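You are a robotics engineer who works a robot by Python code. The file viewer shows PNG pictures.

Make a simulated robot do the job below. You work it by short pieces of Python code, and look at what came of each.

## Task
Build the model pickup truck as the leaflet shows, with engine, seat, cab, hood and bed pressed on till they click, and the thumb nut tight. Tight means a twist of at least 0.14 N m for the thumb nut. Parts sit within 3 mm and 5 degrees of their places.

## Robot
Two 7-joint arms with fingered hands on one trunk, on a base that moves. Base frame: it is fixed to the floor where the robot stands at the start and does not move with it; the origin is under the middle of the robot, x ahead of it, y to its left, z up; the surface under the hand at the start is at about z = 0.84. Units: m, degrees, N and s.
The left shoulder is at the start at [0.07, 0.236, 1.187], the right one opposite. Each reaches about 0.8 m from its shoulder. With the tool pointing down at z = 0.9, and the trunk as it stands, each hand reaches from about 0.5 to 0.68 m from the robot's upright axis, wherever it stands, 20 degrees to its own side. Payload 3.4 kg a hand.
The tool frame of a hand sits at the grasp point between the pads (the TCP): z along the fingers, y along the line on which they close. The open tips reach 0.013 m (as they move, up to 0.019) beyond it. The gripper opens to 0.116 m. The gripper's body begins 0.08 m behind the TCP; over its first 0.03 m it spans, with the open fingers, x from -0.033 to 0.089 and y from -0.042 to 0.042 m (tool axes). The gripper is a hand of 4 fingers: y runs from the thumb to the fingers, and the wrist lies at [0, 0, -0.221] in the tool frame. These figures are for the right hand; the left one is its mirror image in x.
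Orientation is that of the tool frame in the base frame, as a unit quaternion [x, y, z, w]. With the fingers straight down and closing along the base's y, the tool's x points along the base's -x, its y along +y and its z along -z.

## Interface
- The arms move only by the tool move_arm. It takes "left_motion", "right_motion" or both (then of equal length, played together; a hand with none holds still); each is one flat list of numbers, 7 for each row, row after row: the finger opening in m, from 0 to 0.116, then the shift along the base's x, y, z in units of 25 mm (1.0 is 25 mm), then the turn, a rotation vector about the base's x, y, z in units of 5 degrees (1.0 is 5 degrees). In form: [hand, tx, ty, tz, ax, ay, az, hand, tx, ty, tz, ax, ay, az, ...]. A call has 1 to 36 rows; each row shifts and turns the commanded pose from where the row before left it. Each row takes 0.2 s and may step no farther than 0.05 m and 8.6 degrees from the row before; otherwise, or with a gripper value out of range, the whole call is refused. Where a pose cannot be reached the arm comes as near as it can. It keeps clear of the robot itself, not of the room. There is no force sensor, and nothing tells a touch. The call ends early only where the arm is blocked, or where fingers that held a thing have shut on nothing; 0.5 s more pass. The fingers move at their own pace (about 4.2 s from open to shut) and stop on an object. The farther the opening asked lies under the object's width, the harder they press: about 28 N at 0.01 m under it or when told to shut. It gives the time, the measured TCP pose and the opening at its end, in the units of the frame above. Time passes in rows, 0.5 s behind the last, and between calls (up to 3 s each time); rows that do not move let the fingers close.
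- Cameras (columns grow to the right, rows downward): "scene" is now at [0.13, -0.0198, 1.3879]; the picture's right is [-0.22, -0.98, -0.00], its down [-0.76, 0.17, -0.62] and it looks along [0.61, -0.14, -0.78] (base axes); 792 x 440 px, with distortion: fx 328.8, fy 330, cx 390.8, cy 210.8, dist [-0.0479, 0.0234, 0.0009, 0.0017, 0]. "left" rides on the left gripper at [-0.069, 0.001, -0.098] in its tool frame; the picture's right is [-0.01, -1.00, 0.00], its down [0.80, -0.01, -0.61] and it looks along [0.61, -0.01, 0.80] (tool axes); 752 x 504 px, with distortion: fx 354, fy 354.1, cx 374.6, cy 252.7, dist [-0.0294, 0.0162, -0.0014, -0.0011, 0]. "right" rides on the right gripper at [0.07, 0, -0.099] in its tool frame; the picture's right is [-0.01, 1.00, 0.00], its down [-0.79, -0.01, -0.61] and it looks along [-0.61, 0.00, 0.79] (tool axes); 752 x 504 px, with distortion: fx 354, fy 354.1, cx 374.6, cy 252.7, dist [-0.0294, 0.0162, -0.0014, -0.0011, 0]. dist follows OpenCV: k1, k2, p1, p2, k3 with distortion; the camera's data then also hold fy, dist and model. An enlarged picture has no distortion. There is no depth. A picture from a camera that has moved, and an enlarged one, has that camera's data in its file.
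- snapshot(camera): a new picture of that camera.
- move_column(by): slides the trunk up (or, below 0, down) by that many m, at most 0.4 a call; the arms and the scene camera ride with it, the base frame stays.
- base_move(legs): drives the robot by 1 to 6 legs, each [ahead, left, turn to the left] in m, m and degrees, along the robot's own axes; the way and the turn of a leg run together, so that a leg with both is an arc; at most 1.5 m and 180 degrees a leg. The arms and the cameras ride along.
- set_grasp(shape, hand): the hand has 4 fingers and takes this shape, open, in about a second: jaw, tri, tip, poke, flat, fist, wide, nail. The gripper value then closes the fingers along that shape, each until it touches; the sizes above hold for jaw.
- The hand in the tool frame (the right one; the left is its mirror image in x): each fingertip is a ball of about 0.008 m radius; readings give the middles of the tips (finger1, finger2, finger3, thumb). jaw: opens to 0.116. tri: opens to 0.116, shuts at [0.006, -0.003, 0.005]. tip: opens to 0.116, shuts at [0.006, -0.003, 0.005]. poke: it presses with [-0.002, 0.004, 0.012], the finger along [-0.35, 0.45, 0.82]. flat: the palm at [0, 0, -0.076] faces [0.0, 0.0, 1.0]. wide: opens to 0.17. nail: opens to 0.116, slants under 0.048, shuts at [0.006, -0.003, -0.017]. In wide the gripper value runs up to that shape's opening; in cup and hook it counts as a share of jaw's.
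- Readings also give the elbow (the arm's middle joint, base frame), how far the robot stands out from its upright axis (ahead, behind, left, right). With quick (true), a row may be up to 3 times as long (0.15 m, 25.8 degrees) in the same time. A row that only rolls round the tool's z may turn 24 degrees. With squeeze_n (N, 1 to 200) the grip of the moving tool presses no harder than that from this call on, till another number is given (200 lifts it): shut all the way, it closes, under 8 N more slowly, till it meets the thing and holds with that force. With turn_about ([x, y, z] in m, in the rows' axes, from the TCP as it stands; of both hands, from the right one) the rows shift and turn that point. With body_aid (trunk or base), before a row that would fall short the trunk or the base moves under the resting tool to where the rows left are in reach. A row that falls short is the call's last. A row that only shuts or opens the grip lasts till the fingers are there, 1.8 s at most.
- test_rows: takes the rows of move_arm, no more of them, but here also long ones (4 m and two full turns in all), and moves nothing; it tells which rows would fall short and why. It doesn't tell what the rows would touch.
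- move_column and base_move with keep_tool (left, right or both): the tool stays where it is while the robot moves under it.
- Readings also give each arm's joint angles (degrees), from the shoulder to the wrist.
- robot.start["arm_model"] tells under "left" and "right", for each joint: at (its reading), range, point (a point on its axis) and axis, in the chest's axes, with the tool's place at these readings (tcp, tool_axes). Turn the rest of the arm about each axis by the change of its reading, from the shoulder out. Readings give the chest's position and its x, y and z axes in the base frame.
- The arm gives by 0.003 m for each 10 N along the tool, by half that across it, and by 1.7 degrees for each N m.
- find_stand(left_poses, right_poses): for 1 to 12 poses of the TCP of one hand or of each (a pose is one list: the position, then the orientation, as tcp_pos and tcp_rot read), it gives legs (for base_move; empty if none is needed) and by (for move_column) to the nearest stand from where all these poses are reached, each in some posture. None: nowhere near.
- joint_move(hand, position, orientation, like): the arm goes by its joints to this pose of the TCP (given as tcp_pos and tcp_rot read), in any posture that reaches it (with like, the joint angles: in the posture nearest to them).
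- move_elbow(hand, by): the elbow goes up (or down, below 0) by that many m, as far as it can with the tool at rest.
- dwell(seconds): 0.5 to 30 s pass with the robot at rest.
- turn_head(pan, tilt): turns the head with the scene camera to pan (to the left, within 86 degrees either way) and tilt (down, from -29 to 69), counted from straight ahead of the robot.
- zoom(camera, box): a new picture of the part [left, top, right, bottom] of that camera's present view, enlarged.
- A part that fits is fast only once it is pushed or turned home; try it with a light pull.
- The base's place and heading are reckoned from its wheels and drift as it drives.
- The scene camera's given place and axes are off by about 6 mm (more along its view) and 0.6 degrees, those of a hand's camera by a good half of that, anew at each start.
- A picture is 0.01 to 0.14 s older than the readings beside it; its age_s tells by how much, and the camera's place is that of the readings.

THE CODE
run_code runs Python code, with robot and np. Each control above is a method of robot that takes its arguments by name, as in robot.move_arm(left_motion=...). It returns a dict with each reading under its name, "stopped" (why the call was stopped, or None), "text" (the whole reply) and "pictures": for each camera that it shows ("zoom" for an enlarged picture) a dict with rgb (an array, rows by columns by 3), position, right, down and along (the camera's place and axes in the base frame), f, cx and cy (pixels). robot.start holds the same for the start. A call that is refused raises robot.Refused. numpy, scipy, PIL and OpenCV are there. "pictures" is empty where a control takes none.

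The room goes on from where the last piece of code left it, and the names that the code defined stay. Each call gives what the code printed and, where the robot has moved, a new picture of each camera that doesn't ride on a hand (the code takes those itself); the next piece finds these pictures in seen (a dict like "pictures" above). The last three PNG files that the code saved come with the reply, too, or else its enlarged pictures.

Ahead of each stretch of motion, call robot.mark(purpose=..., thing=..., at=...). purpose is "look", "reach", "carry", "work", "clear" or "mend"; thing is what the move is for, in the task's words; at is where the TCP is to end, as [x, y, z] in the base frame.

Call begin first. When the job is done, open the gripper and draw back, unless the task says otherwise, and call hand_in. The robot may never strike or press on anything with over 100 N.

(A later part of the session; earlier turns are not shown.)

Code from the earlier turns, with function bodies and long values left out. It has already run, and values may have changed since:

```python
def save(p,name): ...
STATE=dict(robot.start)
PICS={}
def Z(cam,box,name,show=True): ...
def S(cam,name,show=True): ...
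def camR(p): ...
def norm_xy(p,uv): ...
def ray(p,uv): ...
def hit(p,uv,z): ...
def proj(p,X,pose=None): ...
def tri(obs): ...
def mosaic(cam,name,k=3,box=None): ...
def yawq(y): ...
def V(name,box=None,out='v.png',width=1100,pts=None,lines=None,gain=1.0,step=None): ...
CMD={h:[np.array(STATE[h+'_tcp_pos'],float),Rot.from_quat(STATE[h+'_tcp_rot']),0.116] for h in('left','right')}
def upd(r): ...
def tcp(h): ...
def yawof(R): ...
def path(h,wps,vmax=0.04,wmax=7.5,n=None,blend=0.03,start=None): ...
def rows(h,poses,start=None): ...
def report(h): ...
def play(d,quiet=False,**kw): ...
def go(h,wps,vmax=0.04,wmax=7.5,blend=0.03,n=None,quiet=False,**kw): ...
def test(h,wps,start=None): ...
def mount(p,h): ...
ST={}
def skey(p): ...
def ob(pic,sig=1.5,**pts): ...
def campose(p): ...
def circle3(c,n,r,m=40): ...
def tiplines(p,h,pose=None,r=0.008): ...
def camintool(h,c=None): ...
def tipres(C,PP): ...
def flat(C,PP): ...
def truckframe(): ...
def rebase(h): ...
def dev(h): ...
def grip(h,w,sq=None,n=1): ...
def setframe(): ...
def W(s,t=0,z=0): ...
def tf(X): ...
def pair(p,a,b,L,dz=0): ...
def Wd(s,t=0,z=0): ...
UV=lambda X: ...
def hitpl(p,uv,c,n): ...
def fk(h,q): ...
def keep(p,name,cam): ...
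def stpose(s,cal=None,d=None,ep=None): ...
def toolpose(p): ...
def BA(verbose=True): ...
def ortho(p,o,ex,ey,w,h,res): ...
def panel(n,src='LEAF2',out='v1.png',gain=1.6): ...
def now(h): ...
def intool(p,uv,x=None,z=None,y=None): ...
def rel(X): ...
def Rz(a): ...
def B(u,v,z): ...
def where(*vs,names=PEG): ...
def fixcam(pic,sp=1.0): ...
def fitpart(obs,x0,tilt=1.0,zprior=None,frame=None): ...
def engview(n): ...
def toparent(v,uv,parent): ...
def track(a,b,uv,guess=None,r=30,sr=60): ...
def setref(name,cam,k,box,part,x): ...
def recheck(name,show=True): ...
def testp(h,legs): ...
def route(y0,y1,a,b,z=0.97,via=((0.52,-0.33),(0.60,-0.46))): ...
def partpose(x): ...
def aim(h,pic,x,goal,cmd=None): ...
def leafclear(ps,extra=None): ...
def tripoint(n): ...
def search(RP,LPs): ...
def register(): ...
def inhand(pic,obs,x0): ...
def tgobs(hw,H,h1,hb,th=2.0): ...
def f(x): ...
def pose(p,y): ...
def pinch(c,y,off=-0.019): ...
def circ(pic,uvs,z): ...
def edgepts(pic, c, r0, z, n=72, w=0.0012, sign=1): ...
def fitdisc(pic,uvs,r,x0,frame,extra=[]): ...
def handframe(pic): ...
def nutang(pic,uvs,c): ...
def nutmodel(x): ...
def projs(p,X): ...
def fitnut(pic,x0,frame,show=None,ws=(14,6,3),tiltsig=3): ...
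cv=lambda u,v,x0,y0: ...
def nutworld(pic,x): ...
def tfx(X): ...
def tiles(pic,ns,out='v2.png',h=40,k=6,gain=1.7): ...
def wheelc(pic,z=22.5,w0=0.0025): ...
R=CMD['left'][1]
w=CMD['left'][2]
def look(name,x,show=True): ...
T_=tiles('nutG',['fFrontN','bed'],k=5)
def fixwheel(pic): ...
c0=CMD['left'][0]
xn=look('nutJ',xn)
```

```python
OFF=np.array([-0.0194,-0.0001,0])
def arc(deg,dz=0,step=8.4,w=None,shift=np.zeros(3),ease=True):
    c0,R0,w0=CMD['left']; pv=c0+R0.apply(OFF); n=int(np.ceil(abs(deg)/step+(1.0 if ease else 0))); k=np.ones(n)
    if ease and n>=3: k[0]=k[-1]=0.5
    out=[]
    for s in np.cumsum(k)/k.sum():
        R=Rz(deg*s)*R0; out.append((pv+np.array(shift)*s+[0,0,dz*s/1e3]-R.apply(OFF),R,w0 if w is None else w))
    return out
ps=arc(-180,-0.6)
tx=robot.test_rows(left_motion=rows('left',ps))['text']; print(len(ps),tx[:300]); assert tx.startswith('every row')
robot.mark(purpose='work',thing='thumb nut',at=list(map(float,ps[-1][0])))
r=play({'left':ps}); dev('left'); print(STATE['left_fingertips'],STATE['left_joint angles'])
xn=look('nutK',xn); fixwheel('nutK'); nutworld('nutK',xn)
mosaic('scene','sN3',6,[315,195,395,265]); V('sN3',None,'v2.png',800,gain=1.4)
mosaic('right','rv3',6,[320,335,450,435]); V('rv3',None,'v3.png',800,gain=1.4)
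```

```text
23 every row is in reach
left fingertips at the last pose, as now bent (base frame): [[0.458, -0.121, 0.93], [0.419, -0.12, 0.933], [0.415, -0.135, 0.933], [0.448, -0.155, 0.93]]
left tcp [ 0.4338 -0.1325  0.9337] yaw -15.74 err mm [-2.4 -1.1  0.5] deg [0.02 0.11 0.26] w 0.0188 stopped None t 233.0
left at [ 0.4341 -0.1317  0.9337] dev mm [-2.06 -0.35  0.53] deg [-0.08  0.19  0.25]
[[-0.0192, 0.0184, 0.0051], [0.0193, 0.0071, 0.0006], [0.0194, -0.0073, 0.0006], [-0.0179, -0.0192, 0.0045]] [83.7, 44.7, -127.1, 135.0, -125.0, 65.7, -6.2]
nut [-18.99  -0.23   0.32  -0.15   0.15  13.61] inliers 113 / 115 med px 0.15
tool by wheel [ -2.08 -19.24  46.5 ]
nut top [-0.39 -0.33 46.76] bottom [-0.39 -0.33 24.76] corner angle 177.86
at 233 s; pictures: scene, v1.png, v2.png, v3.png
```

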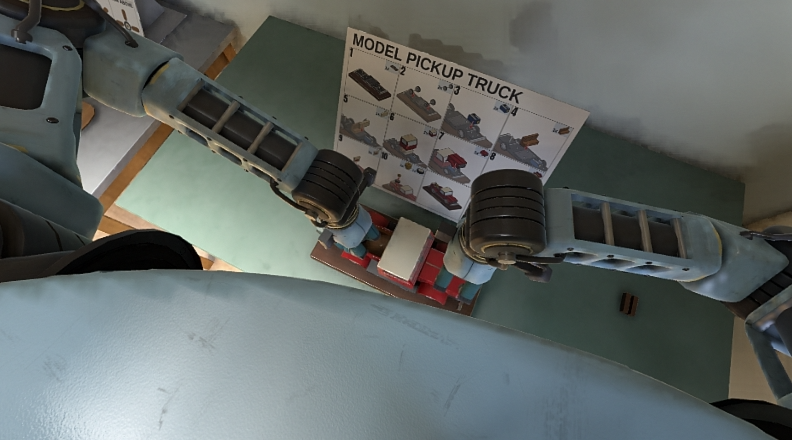

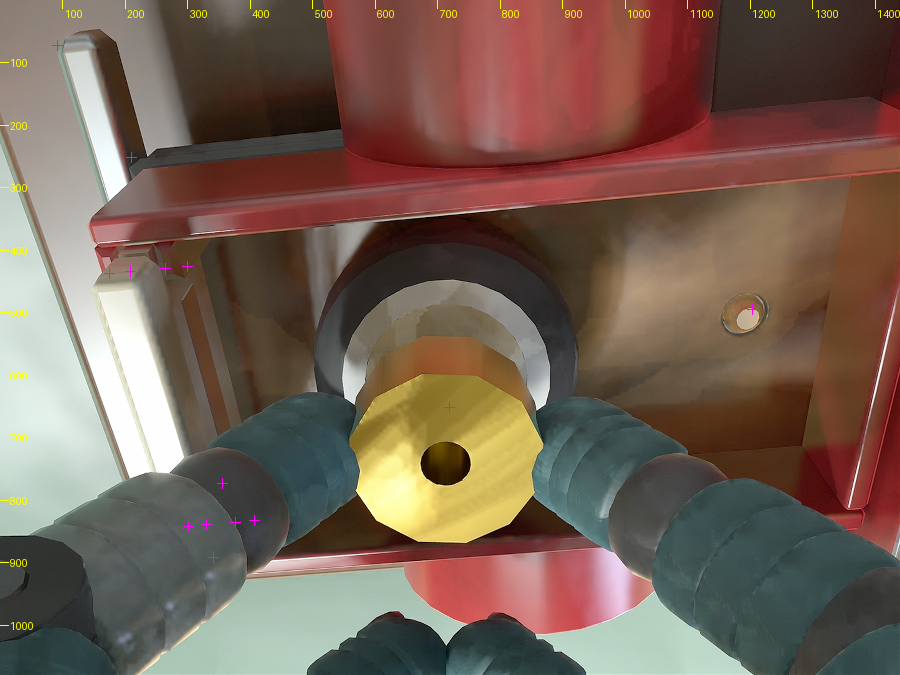

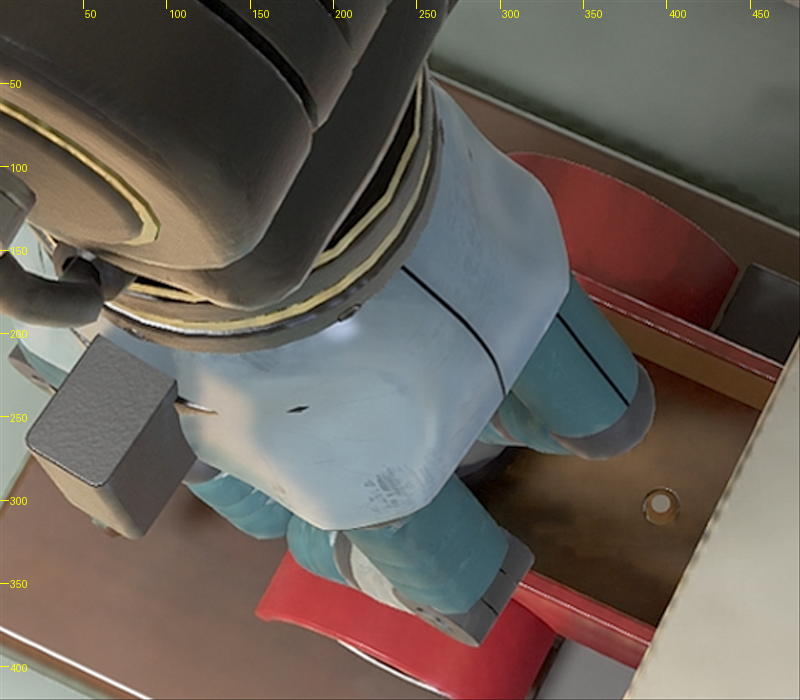

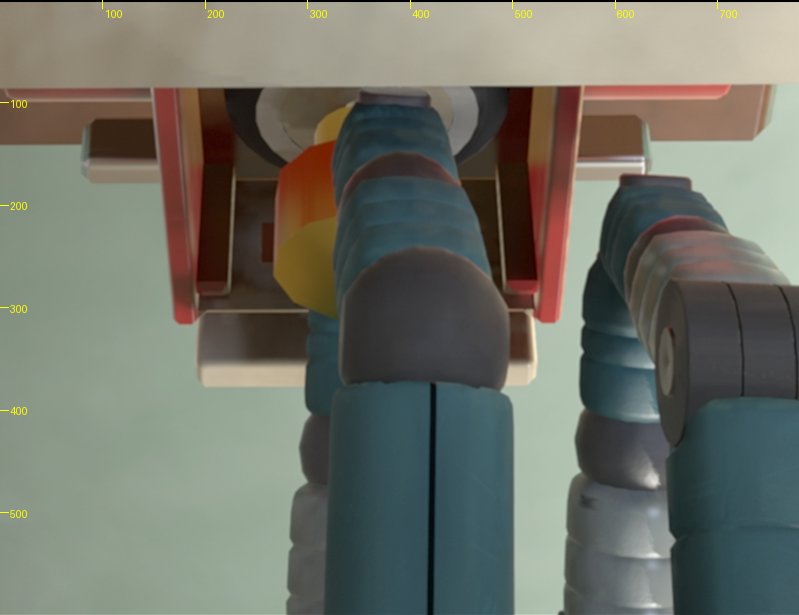

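```python
def windback(deg=180,dz=0,shift=np.zeros(3),w=0.033):
    c0,R0,_=CMD['left']; ps=[(c0,R0,w)]+arc(deg,dz,step=15,w=w,shift=shift)
    tx=robot.test_rows(left_motion=rows('left',ps))['text']; assert tx.startswith('every row'),tx
    robot.mark(purpose='work',thing='thumb nut',at=list(map(float,ps[-1][0])))
    return play({'left':ps},quick=True)
r=windback(179,0.3); dev('left'); print(STATE['left_fingertips'],STATE['left_joint angles'])
xo=look('nutL',[-19.3,0,0,0,0,14]); fixwheel('nutL'); nutworld('nutL',xo)
mosaic('right','rv4',6,[300,335,430,435]); V('rv4',None,'v3.png',800,gain=1.4)
```

```text
left tcp [ 0.4724 -0.1433  0.9341] yaw -196.80 err mm [-0.9 -0.7  0.6] deg [0.03 0.23 0.2 ] w 0.0346 stopped None t 237.0
left at [ 0.4727 -0.1428  0.9333] dev mm [-0.6  -0.19 -0.18] deg [0.06 0.26 0.3 ]
[[-0.0191, 0.025, 0.0052], [0.0191, 0.0251, 0.0044], [0.0192, -0.0237, 0.0038], [-0.0185, -0.0245, 0.0039]] [55.8, 48.8, -94.9, 128.0, -127.0, 80.9, 156.6]
nut [-18.7    0.56   0.82  -0.13  -0.13  14.55] inliers 120 / 123 med px 0.12
tool by wheel [ 2.33 18.41 45.87]
nut top [-0.43 -0.09 46.77] bottom [-0.38 -0.15 24.77] corner angle -2.15
at 237 s; pictures: scene, v1.png, v3.png
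```

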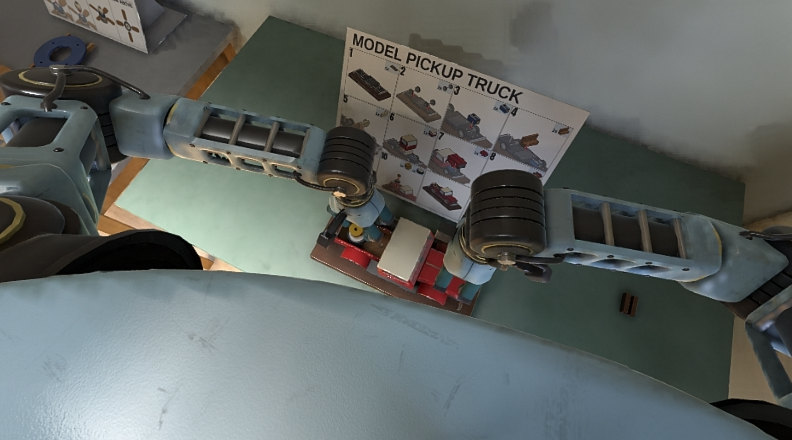

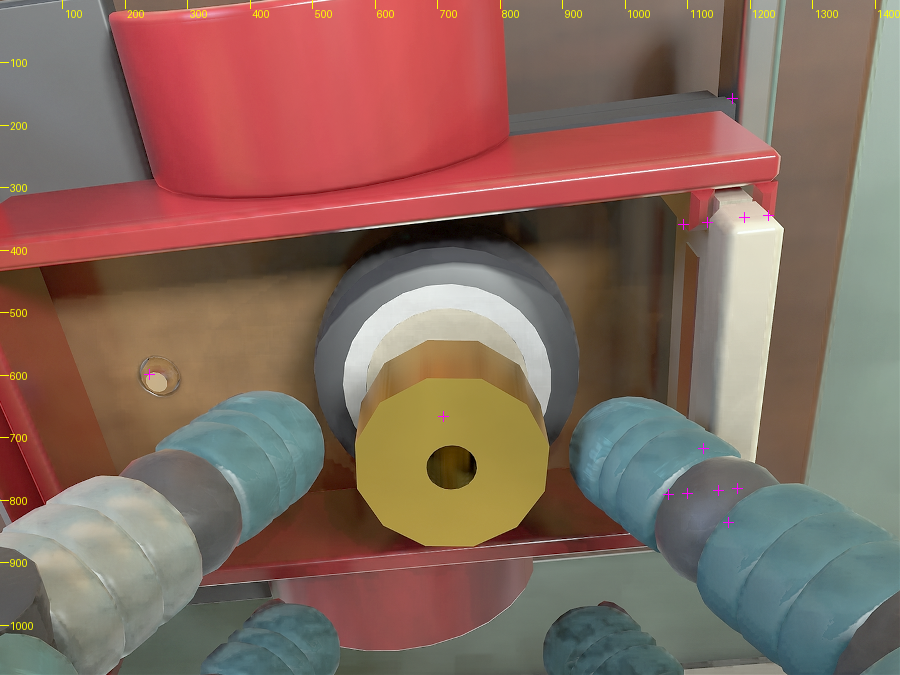

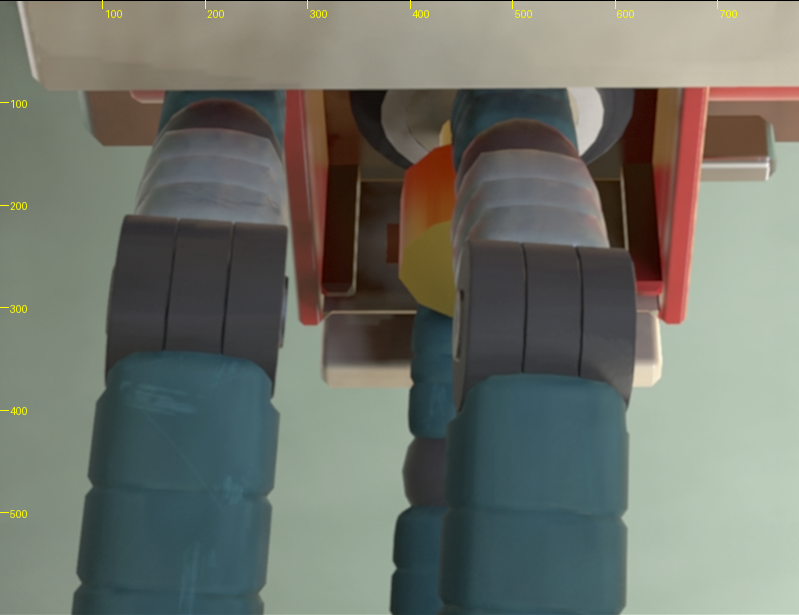

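```python
def stroke(deg=-180,dz=-0.5,sq=8,up=0,w=0.014):
    c0,R0,_=CMD['left']
    robot.mark(purpose='work',thing='thumb nut',at=list(map(float,arc(deg,dz)[-1][0])))
    play({'left':[(c0+[0,0,up/1e3],R0,w)]},squeeze_n=sq)
    assert 0.012<STATE['left_gripper_width']<0.0245
    ps=arc(deg,dz); tx=robot.test_rows(left_motion=rows('left',ps))['text']; assert tx.startswith('every row'),tx
    return play({'left':ps})
r=stroke(up=0.5); dev('left'); print(STATE['left_fingertips'],STATE['left_joint angles'])
xn=look('nutM',[-19,0,0.3,0,0,14.5]); fixwheel('nutM'); nutworld('nutM',xn)
mosaic('right','rv5',6,[320,335,450,435]); V('rv5',None,'v3.png',800,gain=1.4)
```

```text
left tcp [ 0.4725 -0.1431  0.9343] yaw -196.91 err mm [-0.8 -0.5  0.3] deg [0.03 0.23 0.09] w 0.0179 stopped None t 238.5
left tcp [ 0.4356 -0.1314  0.9329] yaw -16.79 err mm [-0.7 -0.3 -0.6] deg [-0.32  0.16  0.2 ] w 0.0178 stopped None t 243.9
left at [ 0.4355 -0.1315  0.9331] dev mm [-0.78 -0.4  -0.39] deg [-0.33  0.23  0.26]
[[-0.0187, 0.0181, 0.0046], [0.0189, 0.0078, 0.0008], [0.0185, -0.0057, 0.0009], [-0.0175, -0.0185, 0.0044]] [84.0, 44.9, -127.3, 135.1, -124.9, 65.3, -7.3]
nut [-18.59  -0.29   0.33  -0.38   0.23  14.74] inliers 113 / 117 med px 0.15
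tool by wheel [ -2.33 -18.84  46.04]
nut top [-0.41 -0.34 46.33] bottom [-0.4  -0.3  24.33] corner angle 178.0
at 244 s; pictures: scene, v1.png, v3.png
```

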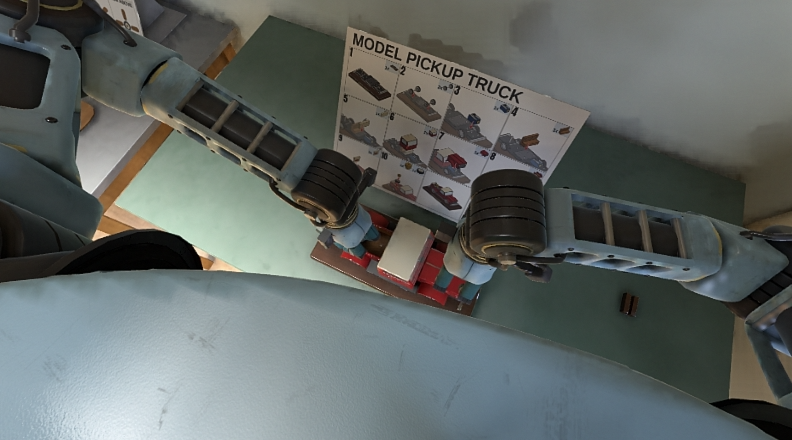

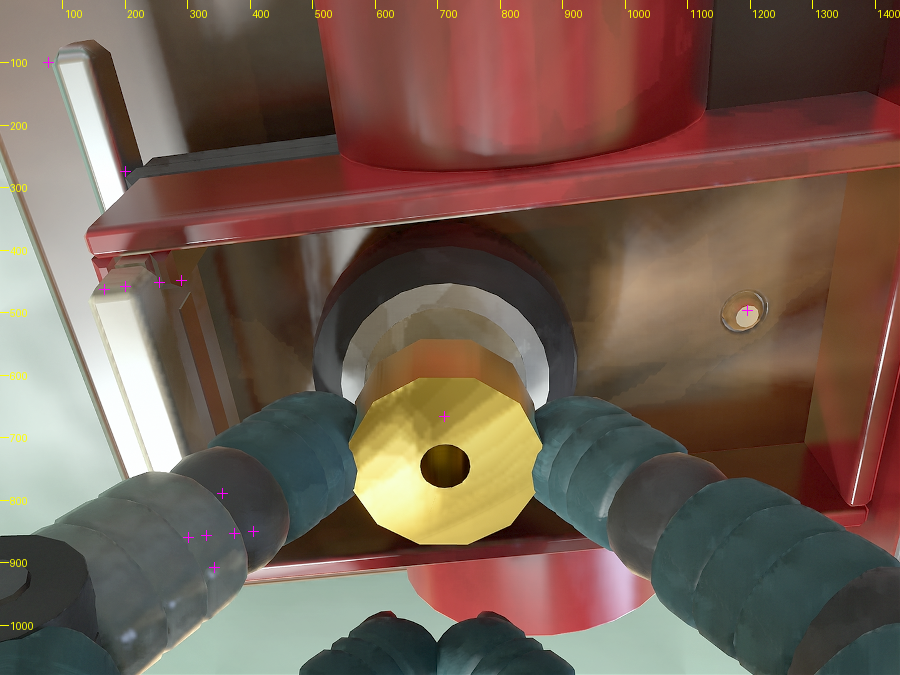

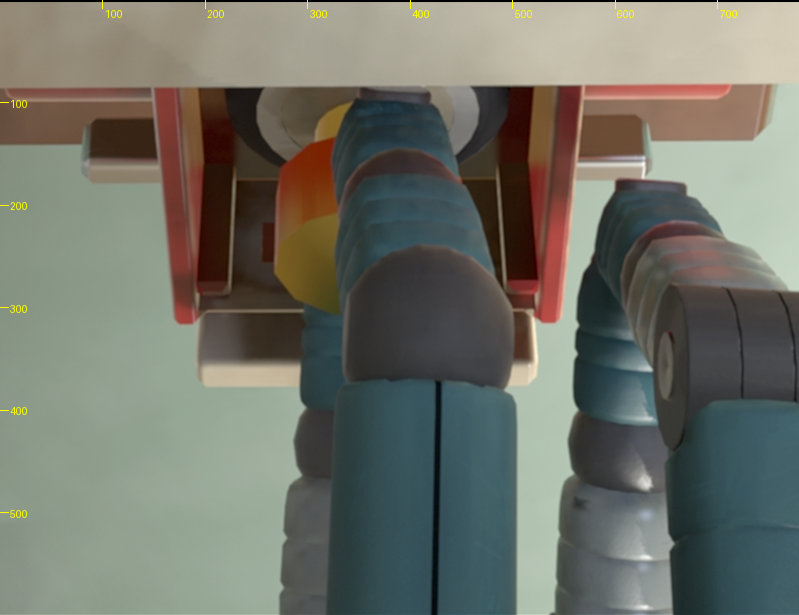

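```python
r=windback(180,0.2)
xo=look('nutN',[-19,0.3,0.5,0,0,14.5],show=False); fixwheel('nutN'); nutworld('nutN',xo)
assert abs(xo[0]+19)<1.5 and abs(xo[1])<1.5
r=stroke(up=xo[2]-0.3); dev('left'); print(STATE['left_fingertips'],STATE['left_joint angles'])
xn=look('nutO',[-19,0,0.3,0,0,14.5]); fixwheel('nutO'); nutworld('nutO',xn)
mosaic('right','rv6',6,[320,335,450,435]); V('rv6',[200,70,500,330],'v3.png',800,gain=1.4)
```

```text
left tcp [ 0.4736 -0.1451  0.9341] yaw -196.91 err mm [ 0.3 -2.5  0.4] deg [-0.   -0.    0.09] w 0.0339 stopped None t 248.0
nut [-19.89   1.11   0.03  -0.16   0.14  14.68] inliers 121 / 124 med px 0.11
tool by wheel [ 3.02 19.53 46.2 ]
nut top [-0.42 -0.09 46.2 ] bottom [-0.38 -0.12 24.2 ] corner angle -2.01
left tcp [ 0.4728 -0.1448  0.9341] yaw -196.91 err mm [-0.5 -2.2  0.7] deg [-0.   -0.    0.09] w 0.0195 stopped None t 249.2
left tcp [ 0.4349 -0.1318  0.9334] yaw -16.80 err mm [-1.4 -0.7  0.5] deg [0.24 0.08 0.2 ] w 0.0188 stopped None t 254.4
left at [ 0.4347 -0.1316  0.9334] dev mm [-1.61 -0.58  0.53] deg [0.05 0.03 0.26]
[[-0.0187, 0.0175, 0.005], [0.0183, 0.0072, 0.0015], [0.018, -0.0065, 0.0006], [-0.0176, -0.0172, 0.0051]] [83.4, 44.5, -127.1, 134.8, -125.3, 65.8, -6.8]
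nut [-19.26  -0.41   0.23  -0.03   0.18  14.83] inliers 115 / 117 med px 0.16
tool by wheel [ -2.26 -19.55  45.52]
nut top [-0.38 -0.38 45.74] bottom [-0.4  -0.33 23.74] corner angle 178.09
at 254 s; pictures: scene, v1.png, v3.png
```

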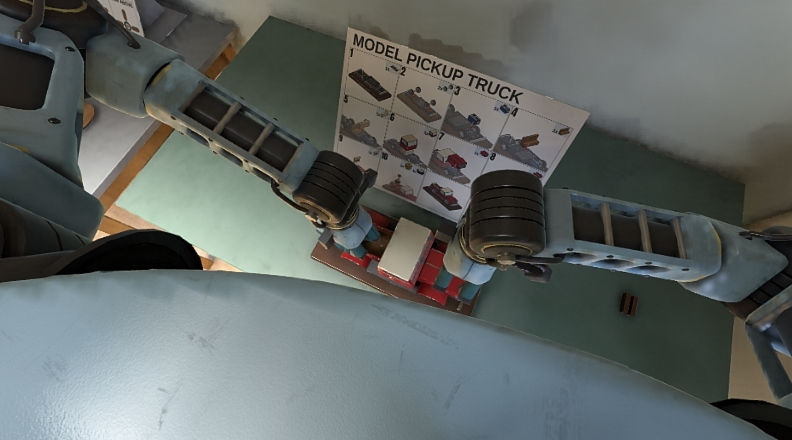

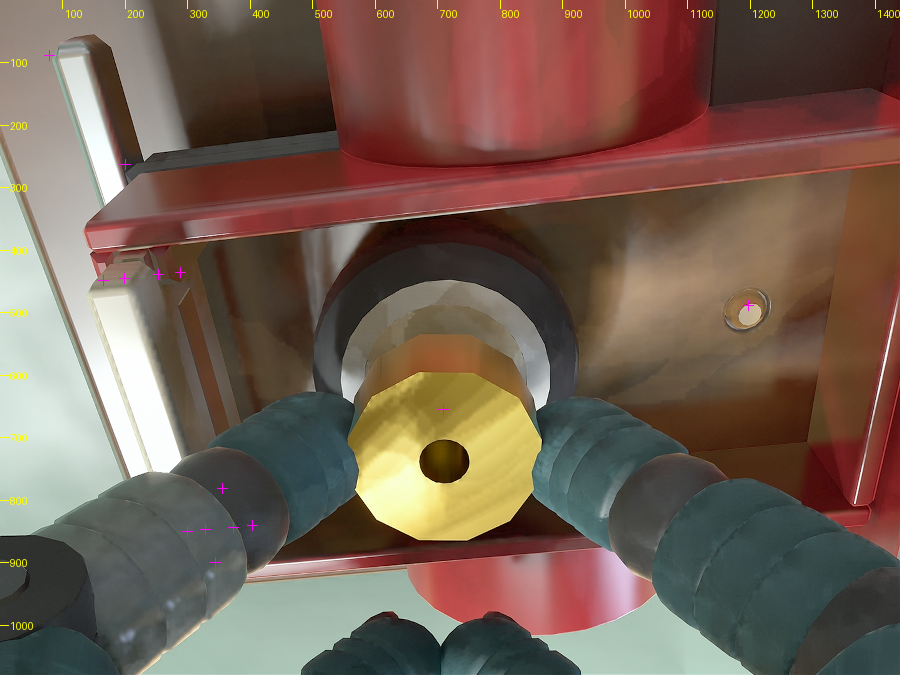

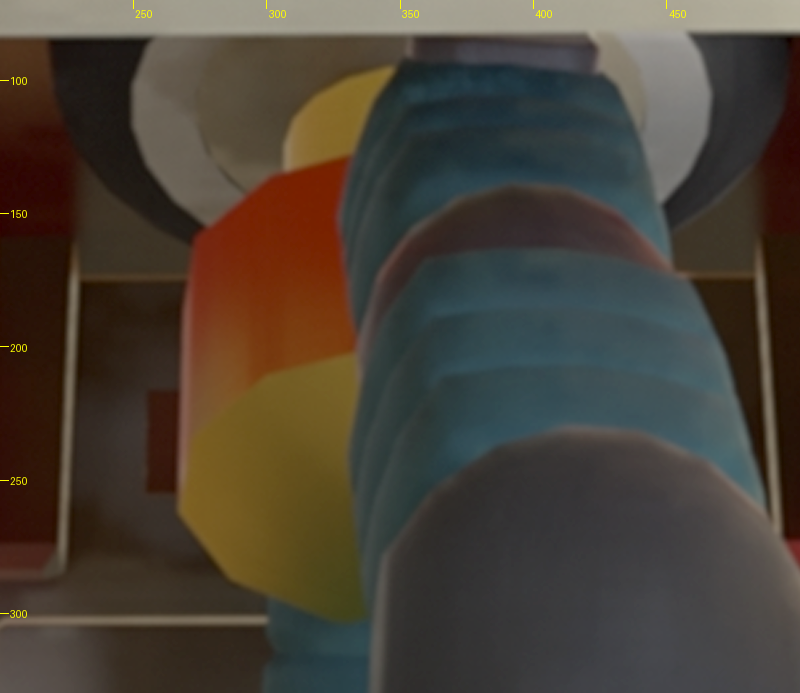

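```python
V('rv6',[230,75,490,185],'v3.png',1300,gain=2.2)
pw=[(150,48),(131,100),(137,150),(170,195),(205,222),(690,40),(712,100),(703,152),(672,195)]
V('rv6',[200,70,500,330],'v2.png',800,gain=1.4)
c,r_,e=circ('v2',pw,W(0,0,22.5)[2]); print(tfx(c),r_*2e3,e)
pc=[(285,150),(295,120),(325,92),(360,74),(392,67)]
for z in (22.5,23.5,24.5,25.5):
    X=np.array([hit(PICS['v2'],u,W(0,0,z)[2]) for u in pc]); print(z,np.round(np.linalg.norm((X-(c+Wd(-0.35,0,0)))[:,:2],axis=1)*1e3,2))
```

```text
[ 1.3999 -0.6669 22.5   ] 31.87304807540381 [-0.09  0.08  0.2  -0.01 -0.21 -0.11  0.03  0.1   0.  ]
22.5 [8.18 7.   5.71 4.99 4.57]
23.5 [7.74 7.03 6.31 6.03 5.83]
24.5 [7.53 7.32 7.12 7.17 7.12]
25.5 [7.56 7.83 8.07 8.37 8.42]
at 254 s; pictures: v3.png, v2.png
```

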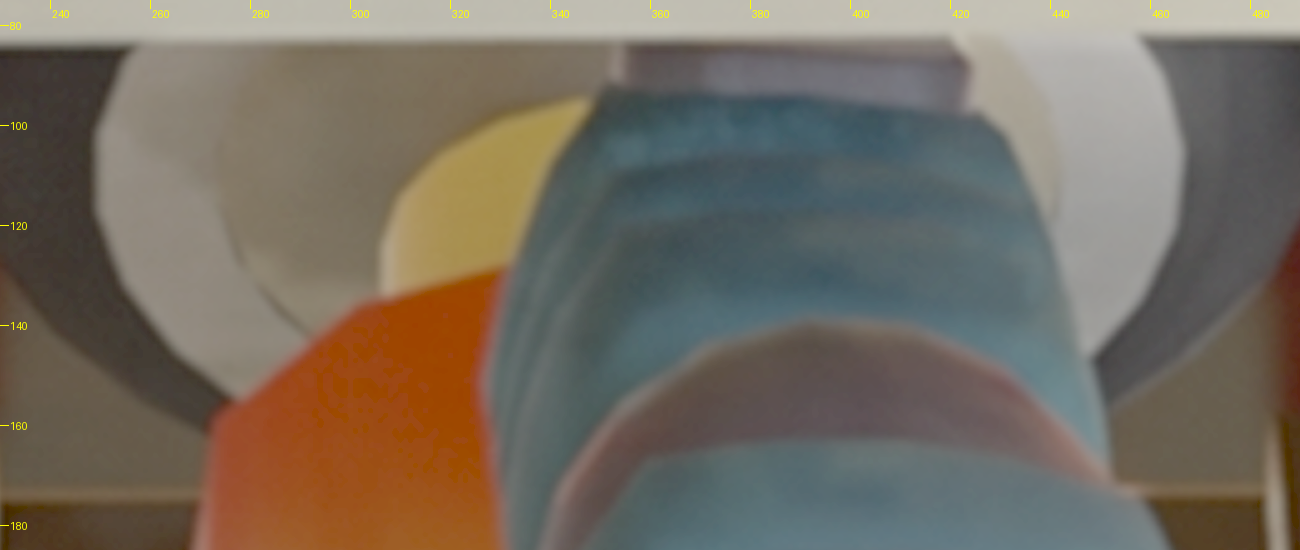

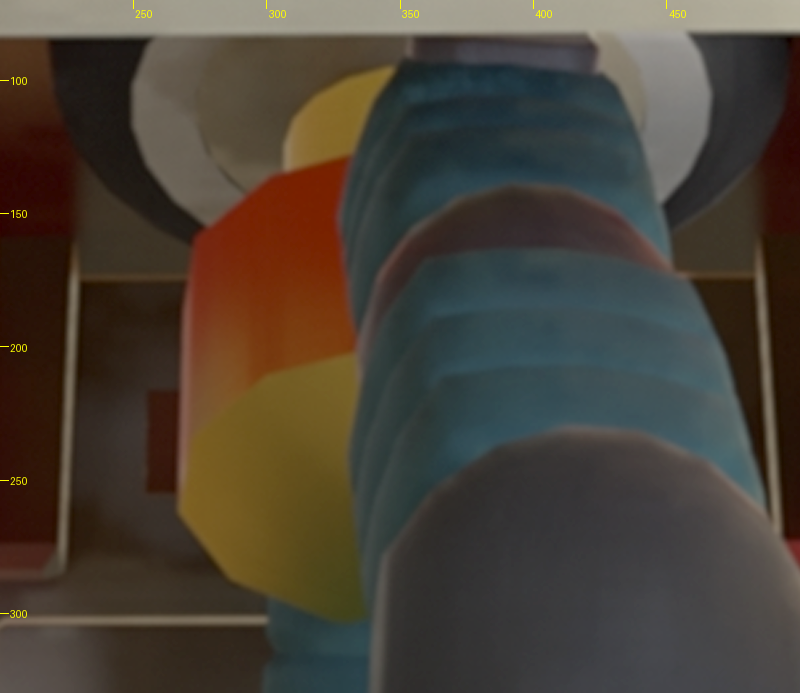

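```python
LOG=[]
def cycle(tag,deg=-180):
    zt_=tfx(toolpose(LAST[0])[0])[2]
    windback(180,max(0,45.3-zt_))
    xo=look(tag+'o',[-19,0.3,0,0,0,14.8],show=False); fixwheel(tag+'o'); nutworld(tag+'o',xo)
    assert abs(xo[0]+19)<1.6 and abs(xo[1])<1.6
    stroke(deg,dz=deg/360); dev('left'); print(STATE['left_fingertips'])
    xn=look(tag,[-19,0,xo[2],0,0,14.8]); fixwheel(tag); a,b=nutworld(tag,xn); LAST[0]=tag; LOG.append((tag,xo,xn,tfx(a)[2]))
    return xo,xn,tfx(a)[2]
LAST=['nutO']
xo,xn,z=cycle('nutP')
if abs(xn[5]-xo[5])<1.2 and z<45.45: xo,xn,z=cycle('nutQ')
mosaic('right','rv7',6,[320,335,450,435]); V('rv7',[200,70,500,330],'v3.png',800,gain=1.4)
```

```text
left tcp [ 0.4736 -0.1438  0.9343] yaw -196.68 err mm [ 0.3 -1.2  1.4] deg [ 0.11 -0.02  0.32] w 0.0338 stopped None t 258.5
nut [-19.45   0.93  -0.25  -0.25   0.11  14.78] inliers 122 / 125 med px 0.12
tool by wheel [ 2.81 19.1  45.99]
nut top [-0.4  -0.1  45.73] bottom [-0.36 -0.13 23.73] corner angle -1.89
left tcp [ 0.4737 -0.1435  0.9346] yaw -196.80 err mm [ 0.4 -0.9  1.7] deg [-0.  -0.   0.2] w 0.0179 stopped None t 259.9
left tcp [ 0.4356 -0.1319  0.9338] yaw -16.91 err mm [-0.7 -0.8  1.4] deg [ 0.06 -0.36  0.09] w 0.0179 stopped None t 265.1
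left at [ 0.4353 -0.1317  0.9341] dev mm [-0.95 -0.63  1.73] deg [-0.05 -0.2   0.19]
[[-0.0192, 0.0179, 0.004], [0.0186, 0.0068, 0.0019], [0.0183, -0.006, 0.0009], [-0.0177, -0.0179, 0.0049]]
nut [-19.01  -0.62  -0.6   -0.03  -0.05  14.8 ] inliers 112 / 115 med px 0.17
tool by wheel [ -2.05 -19.34  45.75]
nut top [-0.39 -0.39 45.22] bottom [-0.4  -0.33 23.22] corner angle 177.99
left tcp [ 0.4722 -0.1437  0.933 ] yaw -196.68 err mm [-1.1 -1.1  0.6] deg [0.05 0.34 0.32] w 0.0325 stopped None t 269.1
nut [-18.9    1.04  -1.15  -0.07  -0.16  14.6 ] inliers 123 / 126 med px 0.11
tool by wheel [ 2.87 18.51 46.35]
nut top [-0.38 -0.14 45.27] bottom [-0.38 -0.15 23.27] corner angle -2.07
left tcp [ 0.4729 -0.1436  0.9335] yaw -196.91 err mm [-0.4 -1.   1.1] deg [0.13 0.1  0.09] w 0.0189 stopped None t 270.5
left tcp [ 0.4346 -0.1322  0.9334] yaw -16.79 err mm [-1.7 -1.1  1.5] deg [-0.08  0.24  0.2 ] w 0.0179 stopped None t 275.7
left at [ 0.4343 -0.1316  0.9331] dev mm [-2.   -0.57  1.24] deg [-0.31  0.32  0.24]
[[-0.0187, 0.0178, 0.0044], [0.0189, 0.0077, 0.0011], [0.0189, -0.006, 0.0008], [-0.0175, -0.0163, 0.0033]]
nut [-18.7   -0.75  -0.76  -0.34   0.26  14.52] inliers 109 / 113 med px 0.17
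tool by wheel [ -1.91 -18.99  45.57]
nut top [-0.42 -0.34 44.73] bottom [-0.4  -0.33 22.73] corner angle 177.76
at 276 s; pictures: scene, v1.png, v3.png
```

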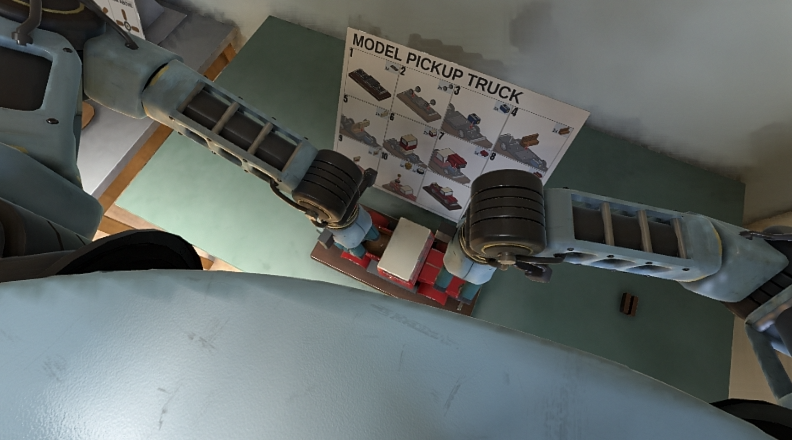

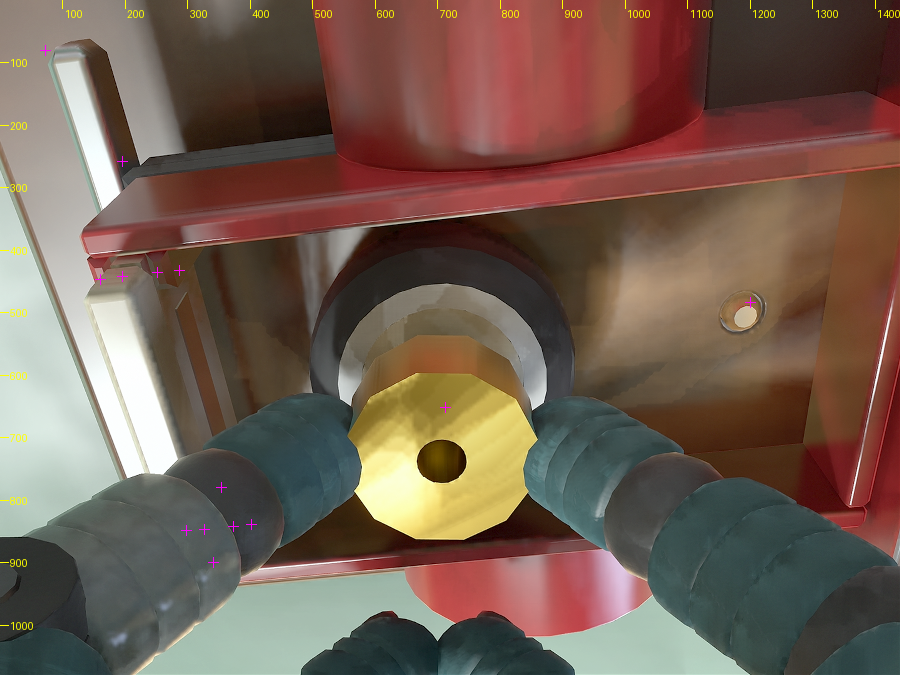

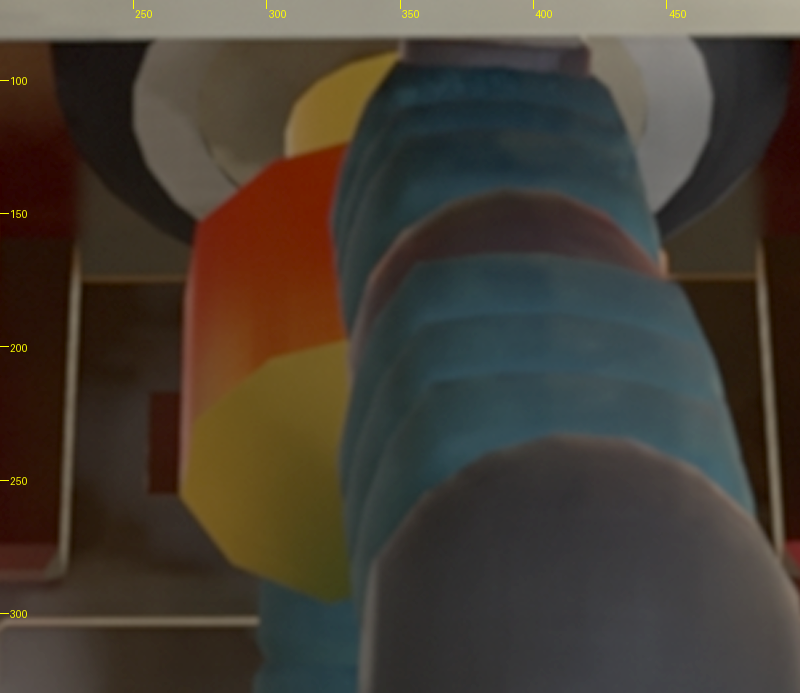

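```python
def cycle2(tag,segs=(-60,-60,-60),up=0):
    windback(180,up)
    xo=look(tag+'o',[-19,0.3,-0.8,0,0,14.8],show=False); fixwheel(tag+'o'); nutworld(tag+'o',xo)
    assert abs(xo[0]+19)<1.6 and abs(xo[1])<1.6
    xn=xo
    for i,d in enumerate(segs):
        if i==0: stroke(d,dz=d/360)
        else: play({'left':arc(d,d/360)})
        print(STATE['left_fingertips'])
        nm_=tag+str(i); xn=look(nm_,xn)
        try: fixwheel(nm_)
        except Exception as e: print('no wheel',e)
        nutworld(nm_,xn); LAST[0]=nm_
        if abs(xn[5]-xo[5])>1.5: print('LAG after',i+1); return xo,xn,False
    return xo,xn,True
xo,xn,free=cycle2('nutR',up=0.2)
mosaic('right','rv8',6,[320,335,450,435]); V('rv8',[200,70,500,330],'v3.png',800,gain=1.4)
```

```text
left tcp [ 0.4725 -0.1434  0.9344] yaw -196.80 err mm [-0.8 -0.8  2.3] deg [ 0.11 -0.02  0.2 ] w 0.0334 stopped None t 279.8
nut [-19.34   1.09  -1.14  -0.21   0.14  14.59] inliers 122 / 125 med px 0.1
tool by wheel [ 3.   18.93 45.95]
nut top [-0.39 -0.14 44.78] bottom [-0.37 -0.15 22.78] corner angle -2.18
left tcp [ 0.4725 -0.1431  0.9342] yaw -196.80 err mm [-0.8 -0.5  2.1] deg [ 0.11 -0.02  0.2 ] w 0.0193 stopped None t 281.1
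left tcp [ 0.4583 -0.1571  0.9339] yaw -256.68 err mm [-0.8 -1.3  2. ] deg [-0.16 -0.02  0.32] w 0.0182 stopped None t 283.5
[[-0.0192, 0.0173, 0.0049], [0.0188, 0.0066, 0.001], [0.0188, -0.0073, 0.0011], [-0.0188, -0.0186, 0.0051]]
nut [-19.66   0.34  -1.17   0.01   0.31  14.66] inliers 113 / 114 med px 0.11
tool by wheel [17.88  7.27 45.89]
nut top [-0.3  -0.21 44.62] bottom [-0.3  -0.22 22.62] corner angle -61.91
left tcp [ 0.4389 -0.1518  0.9329] yaw 43.28 err mm [-1.7 -1.8  1.1] deg [-0.17 -0.19  0.28] w 0.0178 stopped None t 285.9
[[-0.0192, 0.0173, 0.0049], [0.0188, 0.0066, 0.001], [0.0188, -0.0073, 0.0011], [-0.0187, -0.0178, 0.0044]]
nut [-19.3   -0.22  -1.34  -0.31   0.19  14.67] inliers 117 / 118 med px 0.1
tool by wheel [ 15.35 -11.58  45.82]
nut top [-0.27 -0.25 44.46] bottom [-0.36 -0.28 22.46] corner angle -121.82
left tcp [ 0.4347 -0.1319  0.9328] yaw -16.68 err mm [-1.6 -0.8  1.2] deg [-0.1   0.13  0.32] w 0.0175 stopped None t 288.2
[[-0.0191, 0.0177, 0.0042], [0.0188, 0.0066, 0.001], [0.0188, -0.0073, 0.0011], [-0.0167, -0.0174, 0.0035]]
nut [-18.92  -0.57  -1.39  -0.22   0.2   14.34] inliers 111 / 113 med px 0.16
tool by wheel [ -2.01 -19.22  45.69]
nut top [-0.4  -0.36 44.29] bottom [-0.42 -0.3  22.29] corner angle 177.81
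at 288 s; pictures: scene, v1.png, v3.png
```

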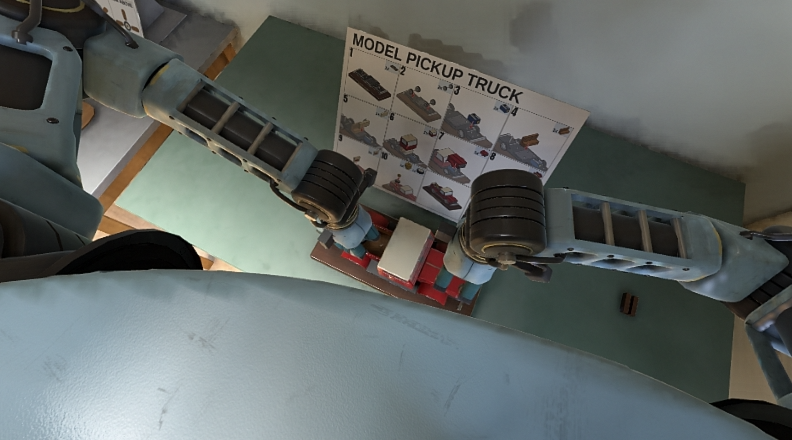

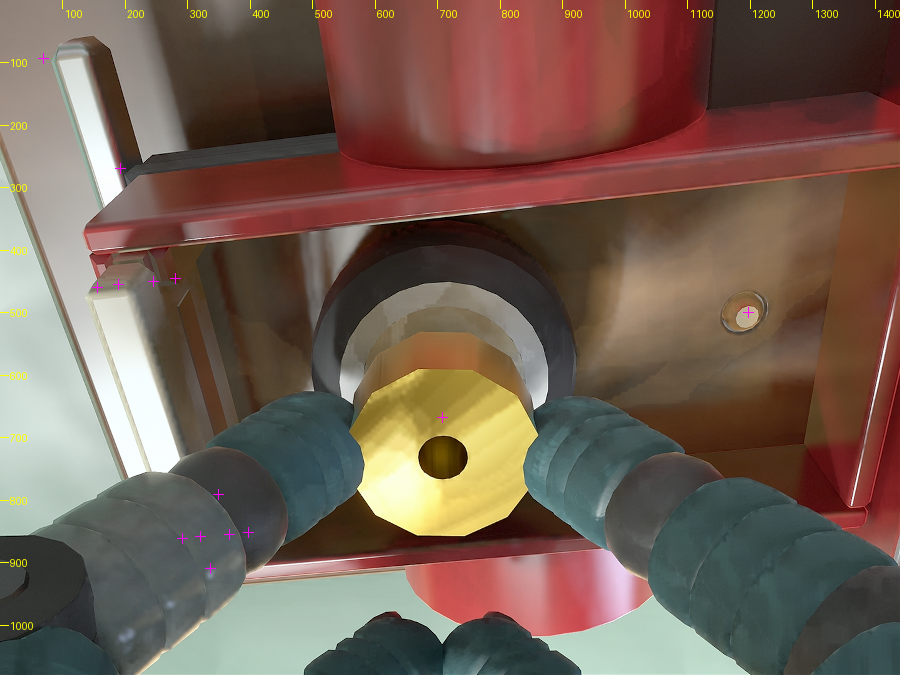

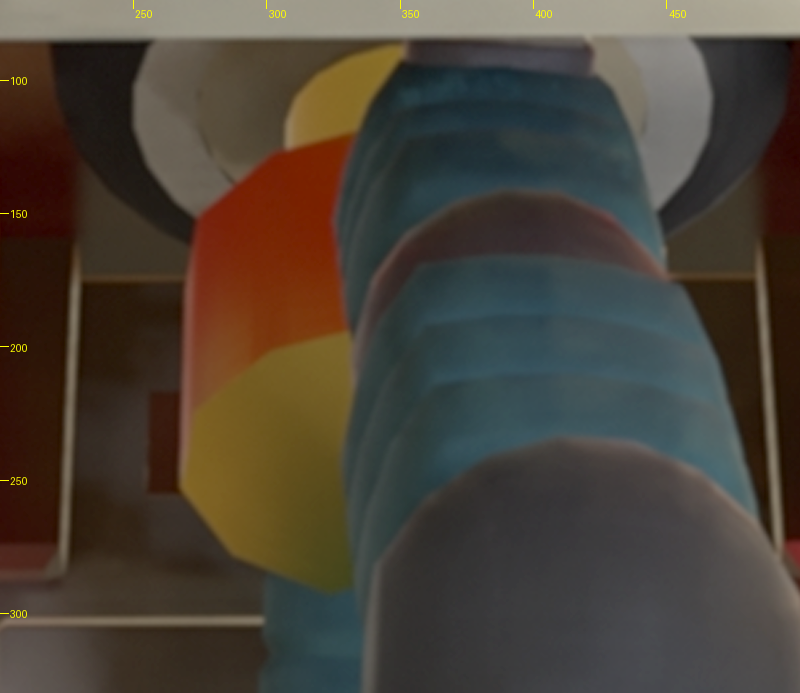

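```python
V('nutRo',[330,920,1110,1060],'v2.png',1400,gain=2.2)
t,Q=toolpose('nutRo')
for uv in [(440,961),(976,964)]:
    o,d=ray(PICS['nutRo'],uv); o=Q.T@(o-t)*1e3; d=Q.T@d
    print([np.round(o+d*(x-o[0])/d[0],1) for x in (13.5,15)])
xo,xn,free=cycle2('nutS',up=-0.1)
mosaic('right','rv9',6,[320,335,450,435]); V('rv9',[200,70,500,330],'v3.png',800,gain=1.4)
```

```text
[array([13.5, 27.6, 11. ]), array([15. , 28.1, 12.9])]
[array([ 13.5, -27.5,  11.2]), array([ 15. , -27.9,  13. ])]
left tcp [ 0.4716 -0.1431  0.934 ] yaw -196.68 err mm [-1.7 -0.5  2.5] deg [-0.02 -0.11  0.32] w 0.0334 stopped None t 292.3
nut [-18.87   0.99  -1.67  -0.08   0.18  14.5 ] inliers 124 / 127 med px 0.09
tool by wheel [ 2.8  18.51 45.97]
nut top [-0.4  -0.12 44.27] bottom [-0.39 -0.16 22.27] corner angle -2.16
left tcp [ 0.4736 -0.1442  0.9326] yaw -196.80 err mm [ 0.3 -1.6  1.1] deg [0.02 0.11 0.2 ] w 0.0191 stopped None t 293.4
left tcp [ 0.4593 -0.1576  0.9339] yaw -256.60 err mm [ 0.2 -1.8  2.6] deg [-0.04  0.32  0.4 ] w 0.0187 stopped None t 295.9
[[-0.019, 0.0171, 0.0043], [0.0191, 0.0073, 0.001], [0.0192, -0.007, 0.001], [-0.0188, -0.0182, 0.0042]]
nut [-19.58   0.26  -1.23   0.15   0.17  15.29] inliers 111 / 113 med px 0.11
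tool by wheel [17.77  7.39 45.35]
nut top [-0.3  -0.16 44.09] bottom [-0.31 -0.21 22.09] corner angle -61.23
left tcp [ 0.4396 -0.1504  0.9339] yaw 43.28 err mm [-1.  -0.4  2.7] deg [0.02 0.26 0.28] w 0.0172 stopped None t 298.5
[[-0.0191, 0.0187, 0.0047], [0.0191, 0.0073, 0.001], [0.0192, -0.007, 0.001], [-0.0177, -0.0174, 0.0049]]
nut [-18.9   -0.31  -1.52   0.04   0.32  13.81] inliers 116 / 117 med px 0.13
tool by wheel [ 15.   -11.35  45.55]
nut top [-0.31 -0.27 43.96] bottom [-0.36 -0.26 21.96] corner angle -122.95
left tcp [ 0.436  -0.1335  0.9329] yaw -16.55 err mm [-0.3 -2.4  1.9] deg [-0.13 -0.1   0.45] w 0.0173 stopped None t 300.9
[[-0.0191, 0.0187, 0.0047], [0.0191, 0.0073, 0.001], [0.0192, -0.007, 0.001], [-0.0177, -0.0174, 0.0049]]
nut [-18.57  -0.46  -1.63  -0.26   0.07  13.41] inliers 111 / 113 med px 0.15
tool by wheel [ -2.07 -18.84  45.4 ]
nut top [-0.37 -0.34 43.78] bottom [-0.43 -0.29 21.78] corner angle 176.81
at 301 s; pictures: scene, v2.png, v1.png, v3.png
```

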